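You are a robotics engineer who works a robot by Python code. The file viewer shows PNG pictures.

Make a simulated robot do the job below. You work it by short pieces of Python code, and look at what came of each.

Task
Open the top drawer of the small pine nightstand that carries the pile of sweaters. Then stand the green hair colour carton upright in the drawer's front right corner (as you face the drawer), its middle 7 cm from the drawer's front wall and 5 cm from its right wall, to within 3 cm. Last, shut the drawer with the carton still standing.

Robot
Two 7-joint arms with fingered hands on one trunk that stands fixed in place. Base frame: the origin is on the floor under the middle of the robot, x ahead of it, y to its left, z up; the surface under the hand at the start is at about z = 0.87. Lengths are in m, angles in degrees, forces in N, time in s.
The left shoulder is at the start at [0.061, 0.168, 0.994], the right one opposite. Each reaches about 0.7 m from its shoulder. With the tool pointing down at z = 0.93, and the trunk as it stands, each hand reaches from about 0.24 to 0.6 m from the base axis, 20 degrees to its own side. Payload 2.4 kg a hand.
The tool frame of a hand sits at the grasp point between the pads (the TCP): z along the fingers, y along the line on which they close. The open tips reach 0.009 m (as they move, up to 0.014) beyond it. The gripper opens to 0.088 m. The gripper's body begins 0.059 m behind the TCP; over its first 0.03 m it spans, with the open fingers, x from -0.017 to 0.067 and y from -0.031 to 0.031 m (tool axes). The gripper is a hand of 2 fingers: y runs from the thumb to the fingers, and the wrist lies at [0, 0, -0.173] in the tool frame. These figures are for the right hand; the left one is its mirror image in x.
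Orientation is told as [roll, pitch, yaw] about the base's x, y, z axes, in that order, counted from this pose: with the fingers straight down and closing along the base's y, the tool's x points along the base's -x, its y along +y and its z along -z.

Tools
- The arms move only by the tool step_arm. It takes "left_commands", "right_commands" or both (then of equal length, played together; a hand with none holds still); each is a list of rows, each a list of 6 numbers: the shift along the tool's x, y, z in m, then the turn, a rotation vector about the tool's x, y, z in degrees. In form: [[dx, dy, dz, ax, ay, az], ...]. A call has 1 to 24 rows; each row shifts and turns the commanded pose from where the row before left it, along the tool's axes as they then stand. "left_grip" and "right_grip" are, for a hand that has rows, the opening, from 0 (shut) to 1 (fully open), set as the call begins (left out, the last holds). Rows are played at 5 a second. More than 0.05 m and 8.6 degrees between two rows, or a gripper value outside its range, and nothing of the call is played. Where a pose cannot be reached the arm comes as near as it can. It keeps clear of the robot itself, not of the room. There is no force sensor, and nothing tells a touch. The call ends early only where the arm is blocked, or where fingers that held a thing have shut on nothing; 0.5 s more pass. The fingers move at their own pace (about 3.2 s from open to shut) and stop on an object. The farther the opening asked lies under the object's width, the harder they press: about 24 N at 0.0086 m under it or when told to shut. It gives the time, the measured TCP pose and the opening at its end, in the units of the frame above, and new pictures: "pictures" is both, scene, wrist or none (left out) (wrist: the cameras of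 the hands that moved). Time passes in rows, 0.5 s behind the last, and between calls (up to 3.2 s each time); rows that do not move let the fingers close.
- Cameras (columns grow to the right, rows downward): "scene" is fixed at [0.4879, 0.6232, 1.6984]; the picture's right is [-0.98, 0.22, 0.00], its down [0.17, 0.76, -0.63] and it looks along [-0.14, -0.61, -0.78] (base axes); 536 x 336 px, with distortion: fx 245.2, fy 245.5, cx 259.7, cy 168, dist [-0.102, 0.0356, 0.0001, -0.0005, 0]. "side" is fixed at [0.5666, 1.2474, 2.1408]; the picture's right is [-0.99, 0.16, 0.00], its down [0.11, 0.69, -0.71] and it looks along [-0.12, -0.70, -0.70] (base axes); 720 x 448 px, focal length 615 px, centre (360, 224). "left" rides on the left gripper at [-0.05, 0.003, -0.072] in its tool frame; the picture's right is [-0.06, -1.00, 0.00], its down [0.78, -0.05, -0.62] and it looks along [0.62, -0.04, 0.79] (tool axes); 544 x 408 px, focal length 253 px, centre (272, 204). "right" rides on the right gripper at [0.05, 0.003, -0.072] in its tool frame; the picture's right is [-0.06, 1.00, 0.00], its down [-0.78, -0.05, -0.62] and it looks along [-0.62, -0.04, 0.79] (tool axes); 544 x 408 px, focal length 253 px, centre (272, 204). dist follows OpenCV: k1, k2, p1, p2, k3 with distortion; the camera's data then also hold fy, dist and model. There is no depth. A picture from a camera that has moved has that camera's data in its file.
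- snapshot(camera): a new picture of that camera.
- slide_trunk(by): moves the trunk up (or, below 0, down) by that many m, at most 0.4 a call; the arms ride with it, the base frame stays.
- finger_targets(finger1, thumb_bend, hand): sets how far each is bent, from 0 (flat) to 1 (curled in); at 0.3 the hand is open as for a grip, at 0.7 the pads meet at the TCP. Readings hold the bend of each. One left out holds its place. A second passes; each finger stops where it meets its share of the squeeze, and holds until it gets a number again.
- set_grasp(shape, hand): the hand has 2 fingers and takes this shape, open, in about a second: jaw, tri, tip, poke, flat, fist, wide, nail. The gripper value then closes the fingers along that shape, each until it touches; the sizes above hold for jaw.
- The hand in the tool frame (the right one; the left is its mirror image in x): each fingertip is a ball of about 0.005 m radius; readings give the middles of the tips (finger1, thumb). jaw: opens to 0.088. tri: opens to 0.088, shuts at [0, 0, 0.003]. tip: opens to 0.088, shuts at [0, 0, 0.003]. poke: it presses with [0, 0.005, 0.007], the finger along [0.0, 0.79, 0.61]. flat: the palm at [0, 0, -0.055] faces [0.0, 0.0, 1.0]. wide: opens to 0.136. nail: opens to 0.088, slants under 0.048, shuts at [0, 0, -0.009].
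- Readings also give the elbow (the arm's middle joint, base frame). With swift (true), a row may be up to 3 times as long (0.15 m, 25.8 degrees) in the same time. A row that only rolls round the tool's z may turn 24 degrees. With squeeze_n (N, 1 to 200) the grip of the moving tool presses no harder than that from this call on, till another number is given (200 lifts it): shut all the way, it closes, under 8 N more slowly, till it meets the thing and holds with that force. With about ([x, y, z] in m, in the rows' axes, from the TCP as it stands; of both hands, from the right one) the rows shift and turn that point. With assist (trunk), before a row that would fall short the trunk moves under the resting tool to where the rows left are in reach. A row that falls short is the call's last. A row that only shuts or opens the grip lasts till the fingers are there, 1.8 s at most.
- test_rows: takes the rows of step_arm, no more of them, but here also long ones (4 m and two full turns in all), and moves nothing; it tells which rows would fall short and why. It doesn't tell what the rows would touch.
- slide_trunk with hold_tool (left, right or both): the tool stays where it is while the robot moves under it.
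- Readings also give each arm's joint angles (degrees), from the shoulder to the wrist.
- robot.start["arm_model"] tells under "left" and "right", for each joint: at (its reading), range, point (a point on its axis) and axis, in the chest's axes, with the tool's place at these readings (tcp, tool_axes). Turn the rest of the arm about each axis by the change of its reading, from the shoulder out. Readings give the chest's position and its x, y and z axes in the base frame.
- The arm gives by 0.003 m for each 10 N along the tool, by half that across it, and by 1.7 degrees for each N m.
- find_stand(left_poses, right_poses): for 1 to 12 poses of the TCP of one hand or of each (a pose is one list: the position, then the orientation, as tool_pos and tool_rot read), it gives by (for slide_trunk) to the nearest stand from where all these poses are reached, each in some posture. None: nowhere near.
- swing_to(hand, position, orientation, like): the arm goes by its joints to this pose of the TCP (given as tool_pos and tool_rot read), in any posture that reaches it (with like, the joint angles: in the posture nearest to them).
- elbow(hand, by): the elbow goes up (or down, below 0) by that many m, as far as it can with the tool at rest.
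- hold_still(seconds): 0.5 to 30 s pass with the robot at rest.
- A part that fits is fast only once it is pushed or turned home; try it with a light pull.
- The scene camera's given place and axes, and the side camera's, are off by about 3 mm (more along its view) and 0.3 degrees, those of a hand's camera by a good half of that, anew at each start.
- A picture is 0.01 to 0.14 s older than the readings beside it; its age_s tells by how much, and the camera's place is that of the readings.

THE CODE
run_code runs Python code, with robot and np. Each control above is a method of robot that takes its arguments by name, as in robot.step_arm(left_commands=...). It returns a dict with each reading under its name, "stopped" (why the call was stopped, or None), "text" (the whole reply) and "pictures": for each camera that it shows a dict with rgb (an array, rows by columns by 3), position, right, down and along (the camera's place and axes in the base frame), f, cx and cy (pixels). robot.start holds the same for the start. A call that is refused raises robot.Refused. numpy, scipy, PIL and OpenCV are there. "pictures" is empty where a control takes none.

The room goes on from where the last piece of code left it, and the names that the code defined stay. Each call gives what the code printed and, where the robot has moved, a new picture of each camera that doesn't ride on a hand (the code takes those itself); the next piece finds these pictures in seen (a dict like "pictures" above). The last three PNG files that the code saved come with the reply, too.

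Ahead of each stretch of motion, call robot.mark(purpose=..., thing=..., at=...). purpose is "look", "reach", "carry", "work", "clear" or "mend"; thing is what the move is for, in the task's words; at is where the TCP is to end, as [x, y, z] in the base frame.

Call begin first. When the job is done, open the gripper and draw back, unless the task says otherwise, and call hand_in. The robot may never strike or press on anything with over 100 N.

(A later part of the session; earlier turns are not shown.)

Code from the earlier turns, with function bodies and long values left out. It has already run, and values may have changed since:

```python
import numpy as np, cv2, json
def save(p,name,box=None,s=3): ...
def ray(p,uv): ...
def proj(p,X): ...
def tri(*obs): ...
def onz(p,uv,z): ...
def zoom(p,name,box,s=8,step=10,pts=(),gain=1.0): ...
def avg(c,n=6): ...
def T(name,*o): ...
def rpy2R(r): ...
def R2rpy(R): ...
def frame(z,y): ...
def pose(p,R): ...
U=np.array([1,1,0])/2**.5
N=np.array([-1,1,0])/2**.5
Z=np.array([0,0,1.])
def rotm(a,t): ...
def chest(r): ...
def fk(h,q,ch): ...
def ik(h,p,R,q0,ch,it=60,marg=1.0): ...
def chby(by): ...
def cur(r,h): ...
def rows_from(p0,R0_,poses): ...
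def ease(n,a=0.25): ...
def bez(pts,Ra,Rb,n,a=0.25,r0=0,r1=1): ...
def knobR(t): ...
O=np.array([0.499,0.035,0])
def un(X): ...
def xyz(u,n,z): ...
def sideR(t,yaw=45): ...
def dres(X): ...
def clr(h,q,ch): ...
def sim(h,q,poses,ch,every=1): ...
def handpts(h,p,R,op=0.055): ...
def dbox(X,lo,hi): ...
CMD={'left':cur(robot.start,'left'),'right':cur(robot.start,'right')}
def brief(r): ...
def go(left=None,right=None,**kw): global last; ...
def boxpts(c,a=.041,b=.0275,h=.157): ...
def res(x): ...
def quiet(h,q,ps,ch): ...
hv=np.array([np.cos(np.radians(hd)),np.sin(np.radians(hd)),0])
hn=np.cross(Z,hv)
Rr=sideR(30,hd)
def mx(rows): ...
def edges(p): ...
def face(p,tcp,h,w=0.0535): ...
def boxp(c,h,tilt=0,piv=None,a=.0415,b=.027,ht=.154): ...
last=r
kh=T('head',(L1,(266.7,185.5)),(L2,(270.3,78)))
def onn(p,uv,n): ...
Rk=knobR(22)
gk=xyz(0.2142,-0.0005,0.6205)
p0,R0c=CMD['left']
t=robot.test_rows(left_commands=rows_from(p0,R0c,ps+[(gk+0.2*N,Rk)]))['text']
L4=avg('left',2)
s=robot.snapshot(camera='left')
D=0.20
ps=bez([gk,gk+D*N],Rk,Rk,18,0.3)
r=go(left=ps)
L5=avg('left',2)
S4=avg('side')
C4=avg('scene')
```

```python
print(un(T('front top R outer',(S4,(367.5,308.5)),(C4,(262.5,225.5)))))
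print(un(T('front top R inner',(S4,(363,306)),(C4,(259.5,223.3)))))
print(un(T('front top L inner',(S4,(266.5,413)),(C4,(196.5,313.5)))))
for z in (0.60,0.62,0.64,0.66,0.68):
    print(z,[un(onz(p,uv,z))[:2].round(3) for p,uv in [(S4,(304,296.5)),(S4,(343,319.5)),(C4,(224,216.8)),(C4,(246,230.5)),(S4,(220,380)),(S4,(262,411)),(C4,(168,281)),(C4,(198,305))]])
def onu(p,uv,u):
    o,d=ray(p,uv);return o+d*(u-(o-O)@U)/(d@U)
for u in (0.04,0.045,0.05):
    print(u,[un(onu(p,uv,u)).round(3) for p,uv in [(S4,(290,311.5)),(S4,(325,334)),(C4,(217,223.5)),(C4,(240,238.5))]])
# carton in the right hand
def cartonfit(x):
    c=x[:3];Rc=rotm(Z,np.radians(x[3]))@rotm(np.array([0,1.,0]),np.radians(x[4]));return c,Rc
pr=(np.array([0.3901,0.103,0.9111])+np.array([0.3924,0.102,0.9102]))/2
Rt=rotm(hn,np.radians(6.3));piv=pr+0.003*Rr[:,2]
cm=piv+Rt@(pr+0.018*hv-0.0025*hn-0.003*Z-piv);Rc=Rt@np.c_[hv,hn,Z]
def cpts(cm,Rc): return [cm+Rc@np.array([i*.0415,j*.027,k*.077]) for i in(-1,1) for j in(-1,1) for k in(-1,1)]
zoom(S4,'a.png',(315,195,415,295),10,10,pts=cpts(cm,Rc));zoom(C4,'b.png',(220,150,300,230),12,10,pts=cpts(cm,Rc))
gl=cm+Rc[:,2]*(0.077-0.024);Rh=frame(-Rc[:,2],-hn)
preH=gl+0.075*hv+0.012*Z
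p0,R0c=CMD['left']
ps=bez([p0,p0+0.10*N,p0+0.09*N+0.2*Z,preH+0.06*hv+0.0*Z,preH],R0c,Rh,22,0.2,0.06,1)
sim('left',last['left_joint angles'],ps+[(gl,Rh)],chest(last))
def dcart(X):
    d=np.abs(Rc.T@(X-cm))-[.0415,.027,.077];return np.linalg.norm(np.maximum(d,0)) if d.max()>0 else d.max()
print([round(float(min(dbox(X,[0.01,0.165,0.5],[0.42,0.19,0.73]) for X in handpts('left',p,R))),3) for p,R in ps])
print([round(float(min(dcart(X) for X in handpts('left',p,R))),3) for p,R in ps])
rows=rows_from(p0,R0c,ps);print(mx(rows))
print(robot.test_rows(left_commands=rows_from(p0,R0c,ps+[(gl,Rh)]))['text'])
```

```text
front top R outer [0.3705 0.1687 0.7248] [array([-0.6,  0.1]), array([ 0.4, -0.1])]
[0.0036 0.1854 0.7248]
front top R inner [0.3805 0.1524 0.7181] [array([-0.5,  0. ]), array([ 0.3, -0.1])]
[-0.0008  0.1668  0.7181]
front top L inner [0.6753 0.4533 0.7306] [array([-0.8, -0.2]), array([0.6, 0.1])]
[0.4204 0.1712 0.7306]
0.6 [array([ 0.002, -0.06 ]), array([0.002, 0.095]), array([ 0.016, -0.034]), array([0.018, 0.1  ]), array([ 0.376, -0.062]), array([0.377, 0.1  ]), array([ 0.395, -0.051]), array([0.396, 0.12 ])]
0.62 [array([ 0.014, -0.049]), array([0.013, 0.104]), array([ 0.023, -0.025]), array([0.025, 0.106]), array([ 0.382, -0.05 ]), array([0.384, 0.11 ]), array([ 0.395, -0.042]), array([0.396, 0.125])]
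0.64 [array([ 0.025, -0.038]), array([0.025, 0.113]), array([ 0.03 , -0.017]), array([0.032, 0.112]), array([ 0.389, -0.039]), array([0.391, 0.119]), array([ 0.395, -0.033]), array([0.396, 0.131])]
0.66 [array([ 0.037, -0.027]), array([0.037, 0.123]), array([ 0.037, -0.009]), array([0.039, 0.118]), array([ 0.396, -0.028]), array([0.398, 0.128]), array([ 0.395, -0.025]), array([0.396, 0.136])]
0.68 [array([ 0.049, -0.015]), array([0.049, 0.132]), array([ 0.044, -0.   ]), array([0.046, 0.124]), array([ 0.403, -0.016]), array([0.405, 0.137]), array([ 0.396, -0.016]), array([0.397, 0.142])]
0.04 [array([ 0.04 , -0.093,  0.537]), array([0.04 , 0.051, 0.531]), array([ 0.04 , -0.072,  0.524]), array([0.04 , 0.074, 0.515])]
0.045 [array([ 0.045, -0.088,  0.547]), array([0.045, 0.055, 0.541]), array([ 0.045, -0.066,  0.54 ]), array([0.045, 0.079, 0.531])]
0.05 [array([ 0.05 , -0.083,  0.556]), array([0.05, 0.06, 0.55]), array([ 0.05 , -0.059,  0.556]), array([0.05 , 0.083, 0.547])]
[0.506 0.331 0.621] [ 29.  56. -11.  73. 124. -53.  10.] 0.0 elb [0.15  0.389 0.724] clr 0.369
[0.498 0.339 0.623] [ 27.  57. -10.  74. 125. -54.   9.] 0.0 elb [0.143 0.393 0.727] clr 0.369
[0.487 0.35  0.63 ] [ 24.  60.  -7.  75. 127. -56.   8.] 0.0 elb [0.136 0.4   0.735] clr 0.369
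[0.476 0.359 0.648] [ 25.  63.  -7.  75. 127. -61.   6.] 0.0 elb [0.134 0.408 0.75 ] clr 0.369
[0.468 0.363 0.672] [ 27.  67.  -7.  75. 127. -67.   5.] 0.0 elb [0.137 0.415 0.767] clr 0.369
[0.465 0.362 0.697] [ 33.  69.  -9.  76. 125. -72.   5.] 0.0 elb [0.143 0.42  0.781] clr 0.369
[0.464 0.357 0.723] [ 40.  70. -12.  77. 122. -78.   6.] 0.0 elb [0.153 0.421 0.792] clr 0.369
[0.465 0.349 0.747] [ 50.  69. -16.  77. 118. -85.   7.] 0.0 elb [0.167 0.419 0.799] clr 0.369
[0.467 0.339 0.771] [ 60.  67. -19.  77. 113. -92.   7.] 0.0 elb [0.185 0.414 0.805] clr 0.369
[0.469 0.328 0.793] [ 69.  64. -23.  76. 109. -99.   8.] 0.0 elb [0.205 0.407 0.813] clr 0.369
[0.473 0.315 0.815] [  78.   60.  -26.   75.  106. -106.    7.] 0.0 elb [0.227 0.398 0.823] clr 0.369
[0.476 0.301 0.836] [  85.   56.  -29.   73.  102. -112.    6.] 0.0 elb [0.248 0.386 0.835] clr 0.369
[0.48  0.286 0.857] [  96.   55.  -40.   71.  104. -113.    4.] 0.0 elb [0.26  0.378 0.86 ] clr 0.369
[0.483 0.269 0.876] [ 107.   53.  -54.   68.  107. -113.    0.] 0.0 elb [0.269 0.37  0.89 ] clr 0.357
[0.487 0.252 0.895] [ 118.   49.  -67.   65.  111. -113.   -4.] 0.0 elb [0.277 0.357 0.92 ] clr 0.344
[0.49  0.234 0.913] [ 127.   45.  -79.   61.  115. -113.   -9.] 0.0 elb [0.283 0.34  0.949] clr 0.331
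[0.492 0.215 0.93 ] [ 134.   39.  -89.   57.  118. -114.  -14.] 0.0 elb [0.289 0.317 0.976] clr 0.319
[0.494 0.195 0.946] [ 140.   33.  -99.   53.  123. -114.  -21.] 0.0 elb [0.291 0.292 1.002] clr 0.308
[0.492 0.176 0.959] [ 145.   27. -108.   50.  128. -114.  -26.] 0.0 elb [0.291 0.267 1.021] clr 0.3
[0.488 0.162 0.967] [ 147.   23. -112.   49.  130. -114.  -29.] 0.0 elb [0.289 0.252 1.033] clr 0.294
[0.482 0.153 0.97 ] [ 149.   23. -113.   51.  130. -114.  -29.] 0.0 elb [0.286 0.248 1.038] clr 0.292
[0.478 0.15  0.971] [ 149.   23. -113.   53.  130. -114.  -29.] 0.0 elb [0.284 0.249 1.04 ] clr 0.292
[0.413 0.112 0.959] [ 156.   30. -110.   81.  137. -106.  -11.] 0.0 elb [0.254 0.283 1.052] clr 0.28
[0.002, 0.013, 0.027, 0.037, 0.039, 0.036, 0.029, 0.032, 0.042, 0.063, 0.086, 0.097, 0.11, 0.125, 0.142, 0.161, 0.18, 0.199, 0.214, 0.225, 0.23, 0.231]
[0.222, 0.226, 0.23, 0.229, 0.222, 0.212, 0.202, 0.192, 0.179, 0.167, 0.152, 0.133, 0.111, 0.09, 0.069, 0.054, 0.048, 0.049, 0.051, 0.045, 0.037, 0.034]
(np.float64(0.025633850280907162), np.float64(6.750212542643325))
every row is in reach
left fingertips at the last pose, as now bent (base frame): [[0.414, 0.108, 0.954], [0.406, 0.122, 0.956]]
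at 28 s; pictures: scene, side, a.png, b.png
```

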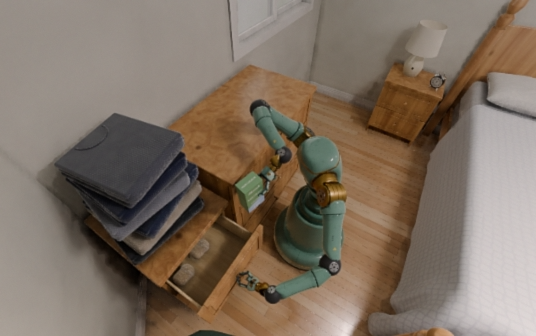

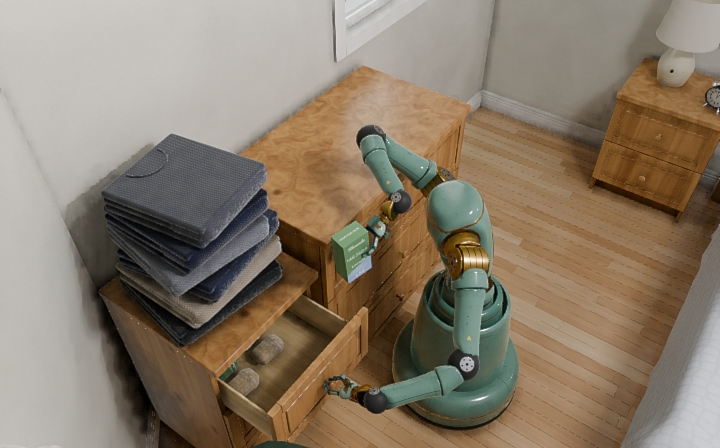

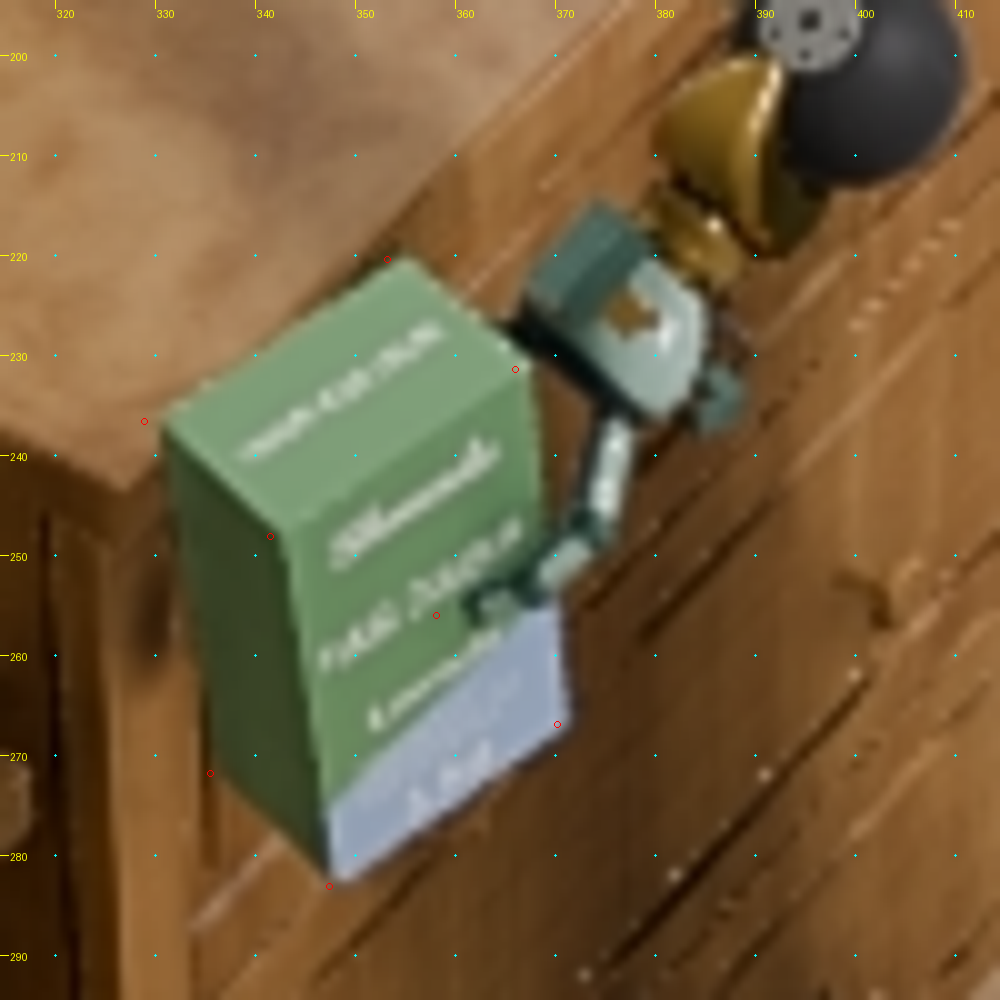

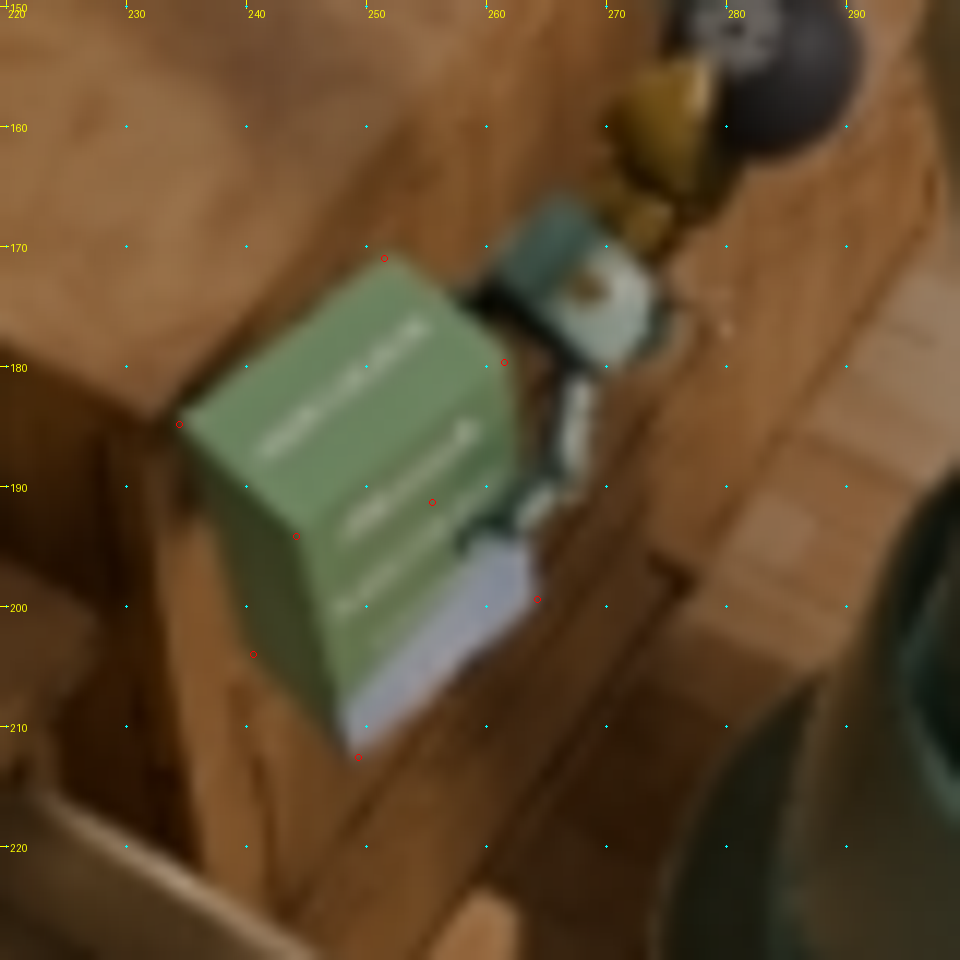

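```python
robot.mark(purpose='clear',thing='knob of the top drawer',at=[float(a) for a in p0])
r=go(left=[(p0,R0c)],left_grip=0.55)
print(r['left_fingertips'])
if r['left_opening']>0.04 and not r['stopped']:
    robot.mark(purpose='reach',thing='green hair colour carton',at=[float(a) for a in gl])
    r=go(left=ps,left_grip=1.0)
    print(clr('right',r['right_joint angles'],chest(r)))
    L6=avg('left',3);S5=avg('side');C5=avg('scene');R6=avg('right',3);face(R6,cur(r,'right')[0],hv)
    DR=[xyz(u,n,z) for u in (0.041,0.387) for n in (0.168,0.0) for z in (0.53,0.655)]
    zoom(L6,'a.png',(0,0,544,408),2,40,pts=cpts(cm,Rc)+DR)
    zoom(S5,'b.png',(290,150,430,300),7,10,pts=cpts(cm,Rc))
```

```text
stopped: None
clock 29.2
left_tool_pos [0.5086, 0.3277, 0.6205]
left_tool_rot [0.4, -68.3, -45.4]
left_opening 0.0514
left_joint angles [28.8, 56.0, -11.5, 74.7, 123.5, -52.2, 10.5]
left_elbow [0.1505, 0.3894, 0.723]
right_tool_pos [0.3922, 0.1027, 0.9102]
right_tool_rot [-0.2, -59.8, 30.0]
right_opening 0.0458
right_joint angles [145.1, 16.7, -91.4, 125.1, 64.8, -70.1, 3.0]
right_elbow [0.294, -0.2199, 1.0398]
left joints allow a turn about the tool's z of [190.0, -180.0]
trunk travel left (down, up) [-0.102, 0.748]
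chest position [0.0724, 0.0014, 0.8748]
chest axes [[0.9609, -0.0003, -0.2769], [-0.0001, 1.0, -0.0015], [0.2769, 0.0015, 0.9609]]
>> left joints allow a turn about the tool's z of [190.0, -180.0]
left err [-0.0008  0.0002  0.    ] [-0.108  -0.317  -0.0287]
[[0.0001, 0.0306, 0.0032], [0.0007, -0.0307, 0.0034]]
stopped: None
clock 34.8
left_tool_pos [0.4752, 0.1499, 0.9699]
left_tool_rot [0.0, -6.1, -150.2]
left_opening 0.0871
left_joint angles [148.6, 24.5, -107.9, 55.9, 127.6, -115.0, -26.2]
left_elbow [0.2831, 0.2565, 1.0389]
right_tool_pos [0.3924, 0.1021, 0.9102]
right_tool_rot [-0.1, -59.8, 30.0]
right_opening 0.0458
right_joint angles [145.3, 16.6, -91.3, 125.1, 65.0, -70.1, 3.0]
right_elbow [0.294, -0.2199, 1.0398]
left joints allow a turn about the tool's z of [140.0, -210.0]
trunk travel left (down, up) [-0.102, 0.748]
chest position [0.0726, 0.0003, 0.8724]
chest axes [[0.9606, -0.0002, -0.2779], [0.0, 1.0, -0.0005], [0.2779, 0.0005, 0.9606]]
>> left joints allow a turn about the tool's z of [140.0, -210.0]
left err [-0.0027  0.0003 -0.0007] [ 0.0997 -0.1734 -0.2   ]
0.08745738370787813
[[30.0, 131.5, 372.5], [60.0, 136.5, 371.5], [90.0, 142.5, 370.5], [120.0, 147.5, 369.5], [150.0, 151.5, 368.5]] [[-0.0283, -0.003, -0.05], [-0.0261, -0.0029, -0.03], [-0.0229, -0.0029, 0.0]] tilt 6.14069247931198 0.13040772135698456
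at 35 s; pictures: scene, side, a.png, b.png
```

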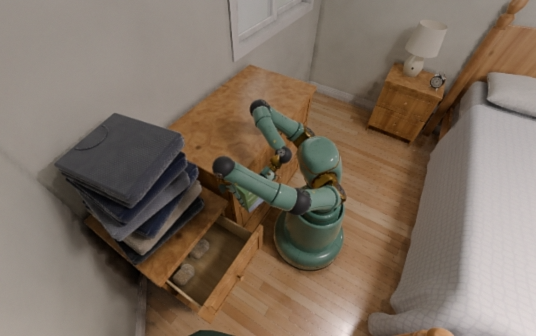

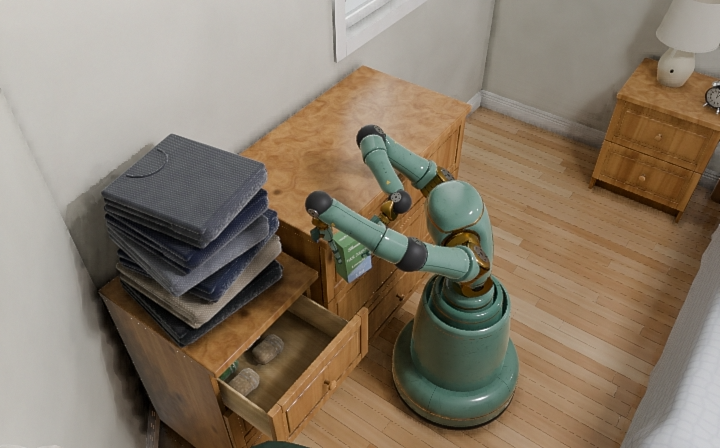

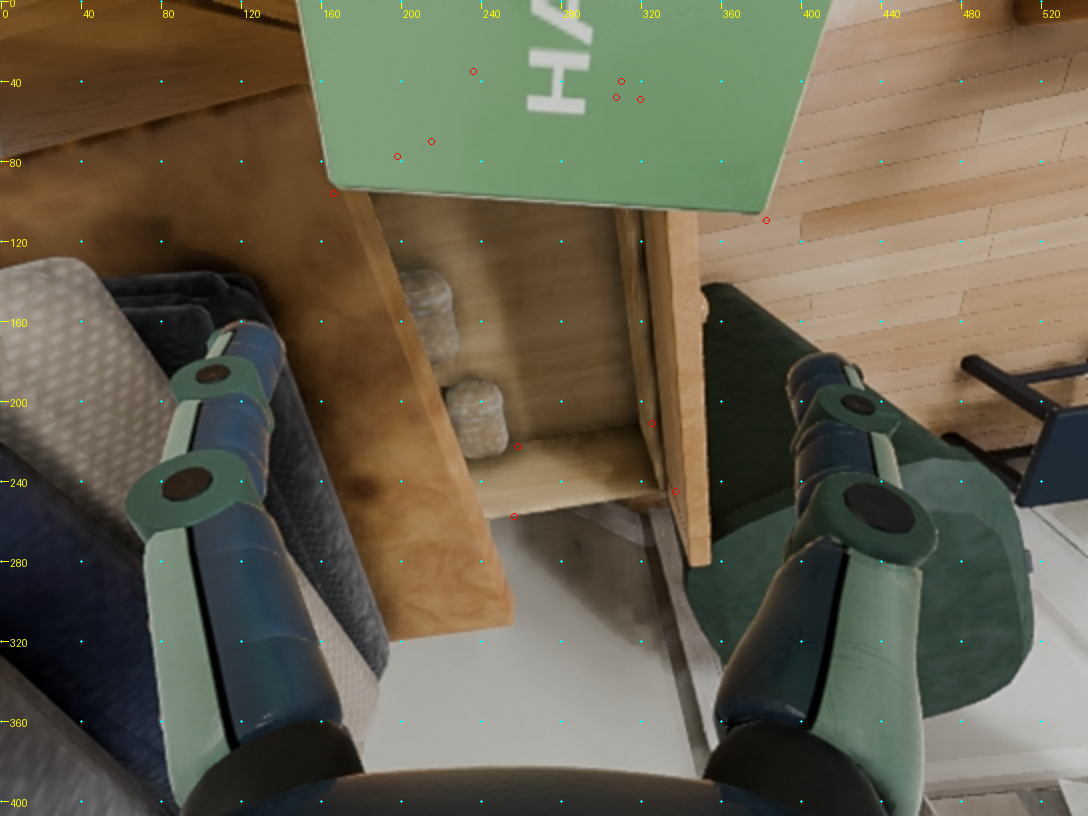

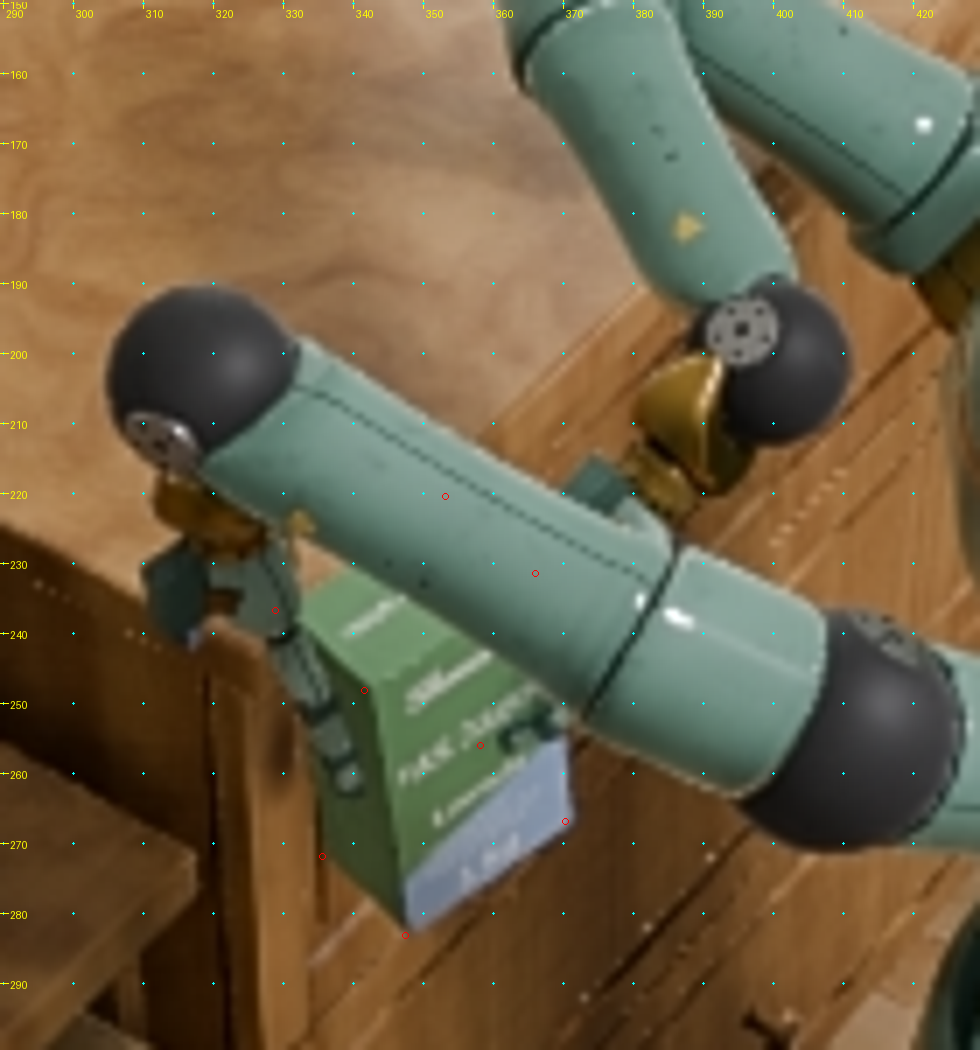

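```python
zoom(L6,'a.png',(220,90,380,300),5,10,gain=1.5)
def plane2(p,a,b):
    m=np.cross(ray(p,a)[1],ray(p,b)[1]);return m/np.linalg.norm(m)
a=np.asarray(L6['rgb']);gr=(a[...,1]-a[...,0])/(a.sum(2)/3+5)
E=[]
for v in range(4,84,4):
    m=gr[v];l=270
    while m[l]>0:l-=1
    rr=270
    while m[rr]>0:rr+=1
    E.append((v,l+(-m[l])/(m[l+1]-m[l]),rr-(-m[rr])/(m[rr-1]-m[rr])))
E=np.array(E);fl=np.polyfit(E[:,0],E[:,1],1);fr=np.polyfit(E[:,0],E[:,2],1)
d=np.cross(plane2(L6,(fl[1],0),(np.polyval(fl,90),90)),plane2(L6,(fr[1],0),(np.polyval(fr,90),90)));d/=np.linalg.norm(d);d*=np.sign(d@hv)
print('top edge dir',np.degrees(np.arctan2(d[1],d[0])),np.degrees(np.arcsin(-d[2])))
for z in (0.974,0.978):
    a_,b_=onz(L6,(164.5,92.5),z),onz(L6,(382,106),z);print(z,a_,b_,np.linalg.norm(a_-b_),np.degrees(np.arctan2(*(b_-a_)[[1,0]]))-90,Rc.T@((a_+b_)/2-cm))
for z in (0.52,0.53,0.54): print('floor corner',un(onz(L6,(319.5,212.5),z)),un(onz(L6,(307,106),z)),un(onz(L6,(260,222),z)))
for z in (0.645,0.655,0.665): print('wall top',un(onz(L6,(327,244),z)),un(onz(L6,(313,106),z)),un(onz(L6,(320,106),z)),un(onz(L6,(250,258),z)))
for z in (0.72,0.73): print('front top',[un(onz(L6,uv,z)).round(3) for uv in [(344.5,282),(354.5,281),(332,107),(347,107)]])
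print('ns corner',un(onz(L6,(255.5,311),0.755)),un(onz(L6,(255.5,311),0.76)))
```

```text
top edge dir 44.419393265008985 -68.38249973832872
0.974 [0.4652 0.1091 0.974 ] [0.4366 0.1585 0.974 ] 0.057016054943760795 30.037425085841647 [ 0.0418 -0.0002  0.0731]
0.978 [0.4638 0.1101 0.978 ] [0.4369 0.1566 0.978 ] 0.05379025268385921 30.037425085841633 [ 0.0407 -0.0003  0.077 ]
floor corner [0.3948 0.1535 0.52  ] [0.1372 0.1555 0.52  ] [0.3929 0.0015 0.52  ]
floor corner [0.3878 0.1526 0.53  ] [0.135  0.1545 0.53  ] [0.3859 0.0034 0.53  ]
floor corner [0.3807 0.1517 0.54  ] [0.1329 0.1536 0.54  ] [0.3789 0.0054 0.54  ]
wall top [0.3882 0.1491 0.645 ] [0.112  0.1523 0.645 ] [0.1141 0.1626 0.645 ] [ 0.3935 -0.0163  0.645 ]
wall top [0.379 0.148 0.655] [0.1098 0.1511 0.655 ] [0.1119 0.1611 0.655 ] [ 0.3843 -0.0133  0.655 ]
wall top [0.3699 0.1469 0.665 ] [0.1076 0.1499 0.665 ] [0.1096 0.1597 0.665 ] [ 0.3751 -0.0103  0.665 ]
front top [array([0.42 , 0.165, 0.72 ]), array([0.421, 0.183, 0.72 ]), array([0.101, 0.166, 0.72 ]), array([0.105, 0.184, 0.72 ])]
front top [array([0.408, 0.163, 0.73 ]), array([0.409, 0.181, 0.73 ]), array([0.099, 0.164, 0.73 ]), array([0.103, 0.182, 0.73 ])]
ns corner [ 0.4221 -0.0055  0.755 ] [ 0.4152 -0.0036  0.76  ]
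at 35 s; pictures: a.png
```

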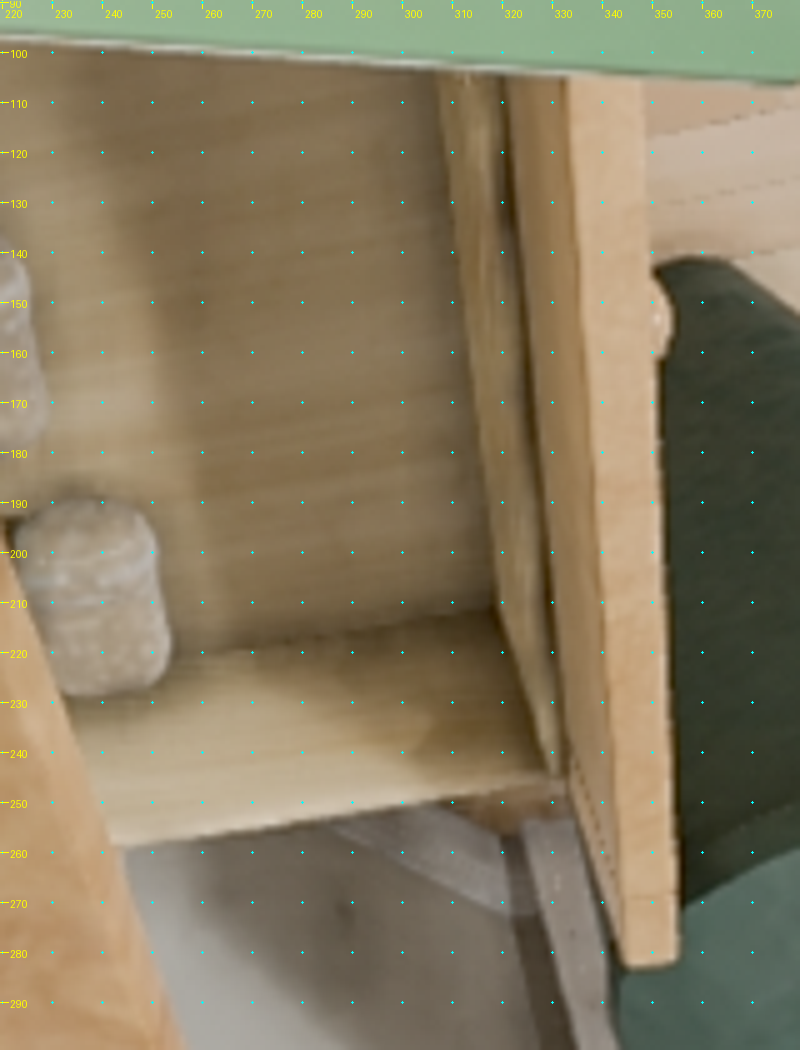

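```python
glc=gl+np.array([0.001,0,0])-0.002*Z
p0,R0c=CMD['left']
ps=bez([p0,glc+0.03*hv+0.004*Z,glc],R0c,Rh,7,0.3)
t=robot.test_rows(left_commands=rows_from(p0,R0c,ps))['text'];print(t)
if 'every row' in t:
    r=go(left=ps)
    L7=avg('left',3);S5=avg('side');R7=avg('right',3);face(R7,cur(r,'right')[0],hv)
    zoom(L7,'a.png',(0,0,544,408),2,40,pts=cpts(cm,Rc)+[cur(r,'left')[0]])
    zoom(S5,'b.png',(290,150,430,300),7,10,pts=cpts(cm,Rc))
```

```text
every row is in reach
left fingertips at the last pose, as now bent (base frame): [[0.438, 0.069, 0.952], [0.388, 0.155, 0.952]]
stopped: None
clock 36.5
left_tool_pos [0.4129, 0.1107, 0.9566]
left_tool_rot [0.0, -6.1, -150.2]
left_opening 0.0871
left_joint angles [153.7, 31.6, -105.5, 82.0, 134.6, -107.0, -7.9]
left_elbow [0.2574, 0.2863, 1.0451]
right_tool_pos [0.3924, 0.1021, 0.9102]
right_tool_rot [-0.1, -59.8, 30.0]
right_opening 0.0461
right_joint angles [145.3, 16.6, -91.3, 125.0, 65.0, -70.1, 3.0]
right_elbow [0.294, -0.2199, 1.0398]
left joints allow a turn about the tool's z of [170.0, -190.0]
trunk travel left (down, up) [-0.102, 0.748]
chest position [0.0724, 0.0003, 0.8724]
chest axes [[0.9606, -0.0002, -0.2778], [0.0, 1.0, -0.0006], [0.2778, 0.0006, 0.9606]]
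>> left joints allow a turn about the tool's z of [170.0, -190.0]
left err [-0.001  -0.0014 -0.    ] [ 0.0997 -0.1734 -0.2   ]
[[30.0, 131.5, 371.5], [60.0, 136.5, 370.5], [90.0, 141.5, 369.5], [120.0, 146.5, 369.5], [150.0, 151.5, 368.5]] [[-0.0278, -0.0031, -0.05], [-0.026, -0.003, -0.03], [-0.0232, -0.0028, 0.0]] tilt 5.182303435389751 0.38222918873380973
at 37 s; pictures: scene, side, a.png, b.png
```

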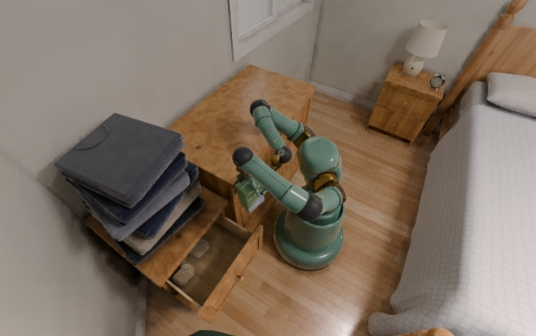

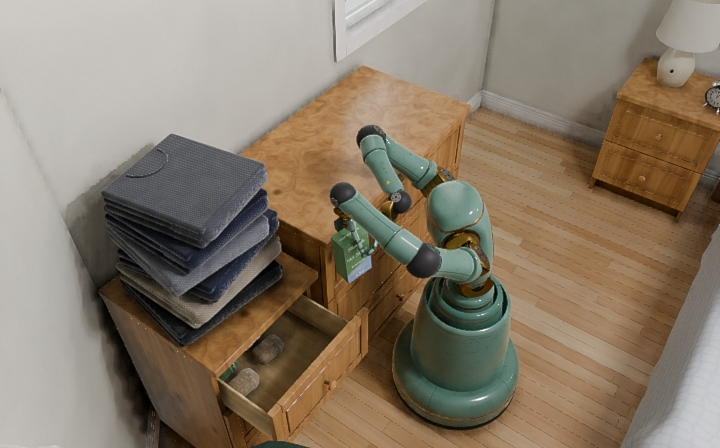

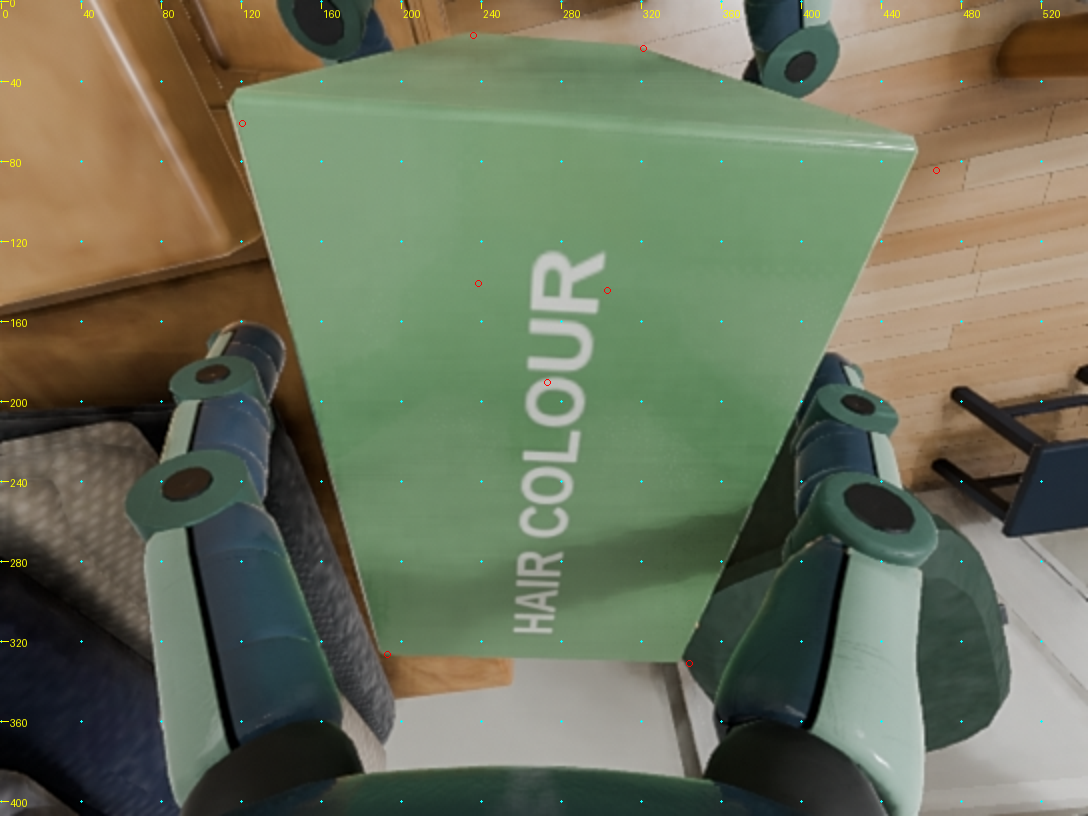

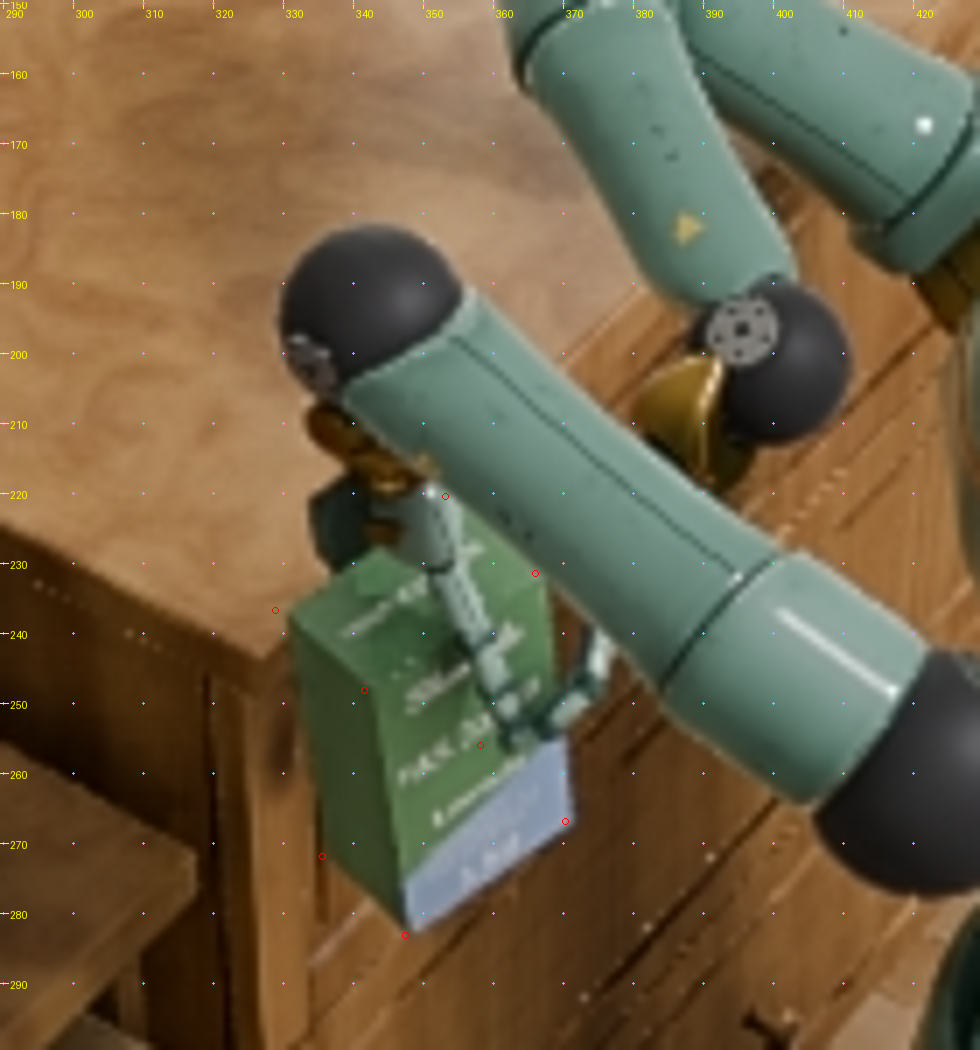

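```python
r=go(left=[(glc,Rh)]*6,left_grip=0.0,squeeze_n=20)
print(r['left_fingertips'],r['right_fingertips'])
if 0.042<r['left_opening']<0.056 and not r['stopped']:
    robot.mark(purpose='clear',thing='green hair colour carton (right hand lets go)',at=[float(a) for a in CMD['right'][0]])
    r=go(right=[CMD['right']],right_grip=1.0)
    print(r['left_fingertips'],r['right_fingertips'],clr('right',r['right_joint angles'],chest(r)))
L8=avg('left',3);S5=avg('side');R8=avg('right',3);face(R8,cur(r,'right')[0],hv)
zoom(L8,'a.png',(0,0,544,408),2,40,pts=cpts(cm,Rc)+[cur(r,'left')[0]])
zoom(S5,'b.png',(290,150,430,300),7,10,pts=cpts(cm,Rc))
zoom(R8,'c.png',(0,0,544,408),2,40)
```

```text
stopped: None
clock 39.5
left_tool_pos [0.4131, 0.1107, 0.9565]
left_tool_rot [0.0, -6.1, -150.1]
left_opening 0.0444
left_joint angles [153.7, 31.6, -105.5, 82.0, 134.6, -107.0, -7.9]
left_elbow [0.2598, 0.2866, 1.0426]
right_tool_pos [0.3924, 0.1022, 0.9103]
right_tool_rot [-0.2, -59.8, 30.0]
right_opening 0.0447
right_joint angles [145.3, 16.6, -91.3, 125.0, 65.0, -70.1, 3.0]
right_elbow [0.294, -0.2199, 1.0398]
left joints allow a turn about the tool's z of [170.0, -190.0]
trunk travel left (down, up) [-0.102, 0.748]
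chest position [0.0724, 0.0003, 0.8724]
chest axes [[0.9606, -0.0002, -0.2778], [0.0, 1.0, -0.0006], [0.2778, 0.0006, 0.9606]]
>> left joints allow a turn about the tool's z of [170.0, -190.0]
left err [-0.0008 -0.0014 -0.0001] [ 0.0998 -0.1733 -0.1   ]
[[0.0005, 0.0267, 0.0022], [0.0001, -0.029, 0.0032]] [[-0.0005, 0.0264, 0.0026], [-0.0005, -0.0294, 0.0031]]
stopped: None
clock 40.9
left_tool_pos [0.413, 0.1108, 0.9561]
left_tool_rot [0.0, -6.1, -150.2]
left_opening 0.0443
left_joint angles [153.6, 31.6, -105.5, 82.0, 134.5, -107.0, -7.9]
left_elbow [0.2598, 0.2866, 1.0426]
right_tool_pos [0.3923, 0.102, 0.9106]
right_tool_rot [0.0, -59.7, 29.8]
right_opening 0.0875
right_joint angles [145.3, 16.7, -91.3, 125.1, 65.0, -70.1, 3.0]
right_elbow [0.294, -0.2199, 1.0398]
right joints allow a turn about the tool's z of [200.0, -180.0]
trunk travel left (down, up) [-0.102, 0.748]
chest position [0.0724, 0.0003, 0.8724]
chest axes [[0.9606, -0.0002, -0.2778], [0.0, 1.0, -0.0006], [0.2778, 0.0006, 0.9606]]
>> right joints allow a turn about the tool's z of [200.0, -180.0]
right err [ 0.0022 -0.0011 -0.0006] [ 0.0375  0.1369 -0.0272]
[[0.0005, 0.0267, 0.0022], [0.0001, -0.029, 0.0032]] [[-0.0007, 0.0492, 0.003], [0.0001, -0.0492, 0.0034]] 0.08749826188694439
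[[30.0, 145.5, 364.5], [60.0, 149.5, 364.5], [90.0, 153.5, 364.5], [120.0, 157.5, 363.5], [150.0, 161.5, 362.5]] [[-0.0214, -0.0025, -0.05], [-0.0203, -0.0026, -0.03], [-0.0187, -0.0027, 0.0]] tilt 3.1156098346179606 -0.14567407326047585
at 41 s; pictures: scene, side, a.png, b.png, c.png
```

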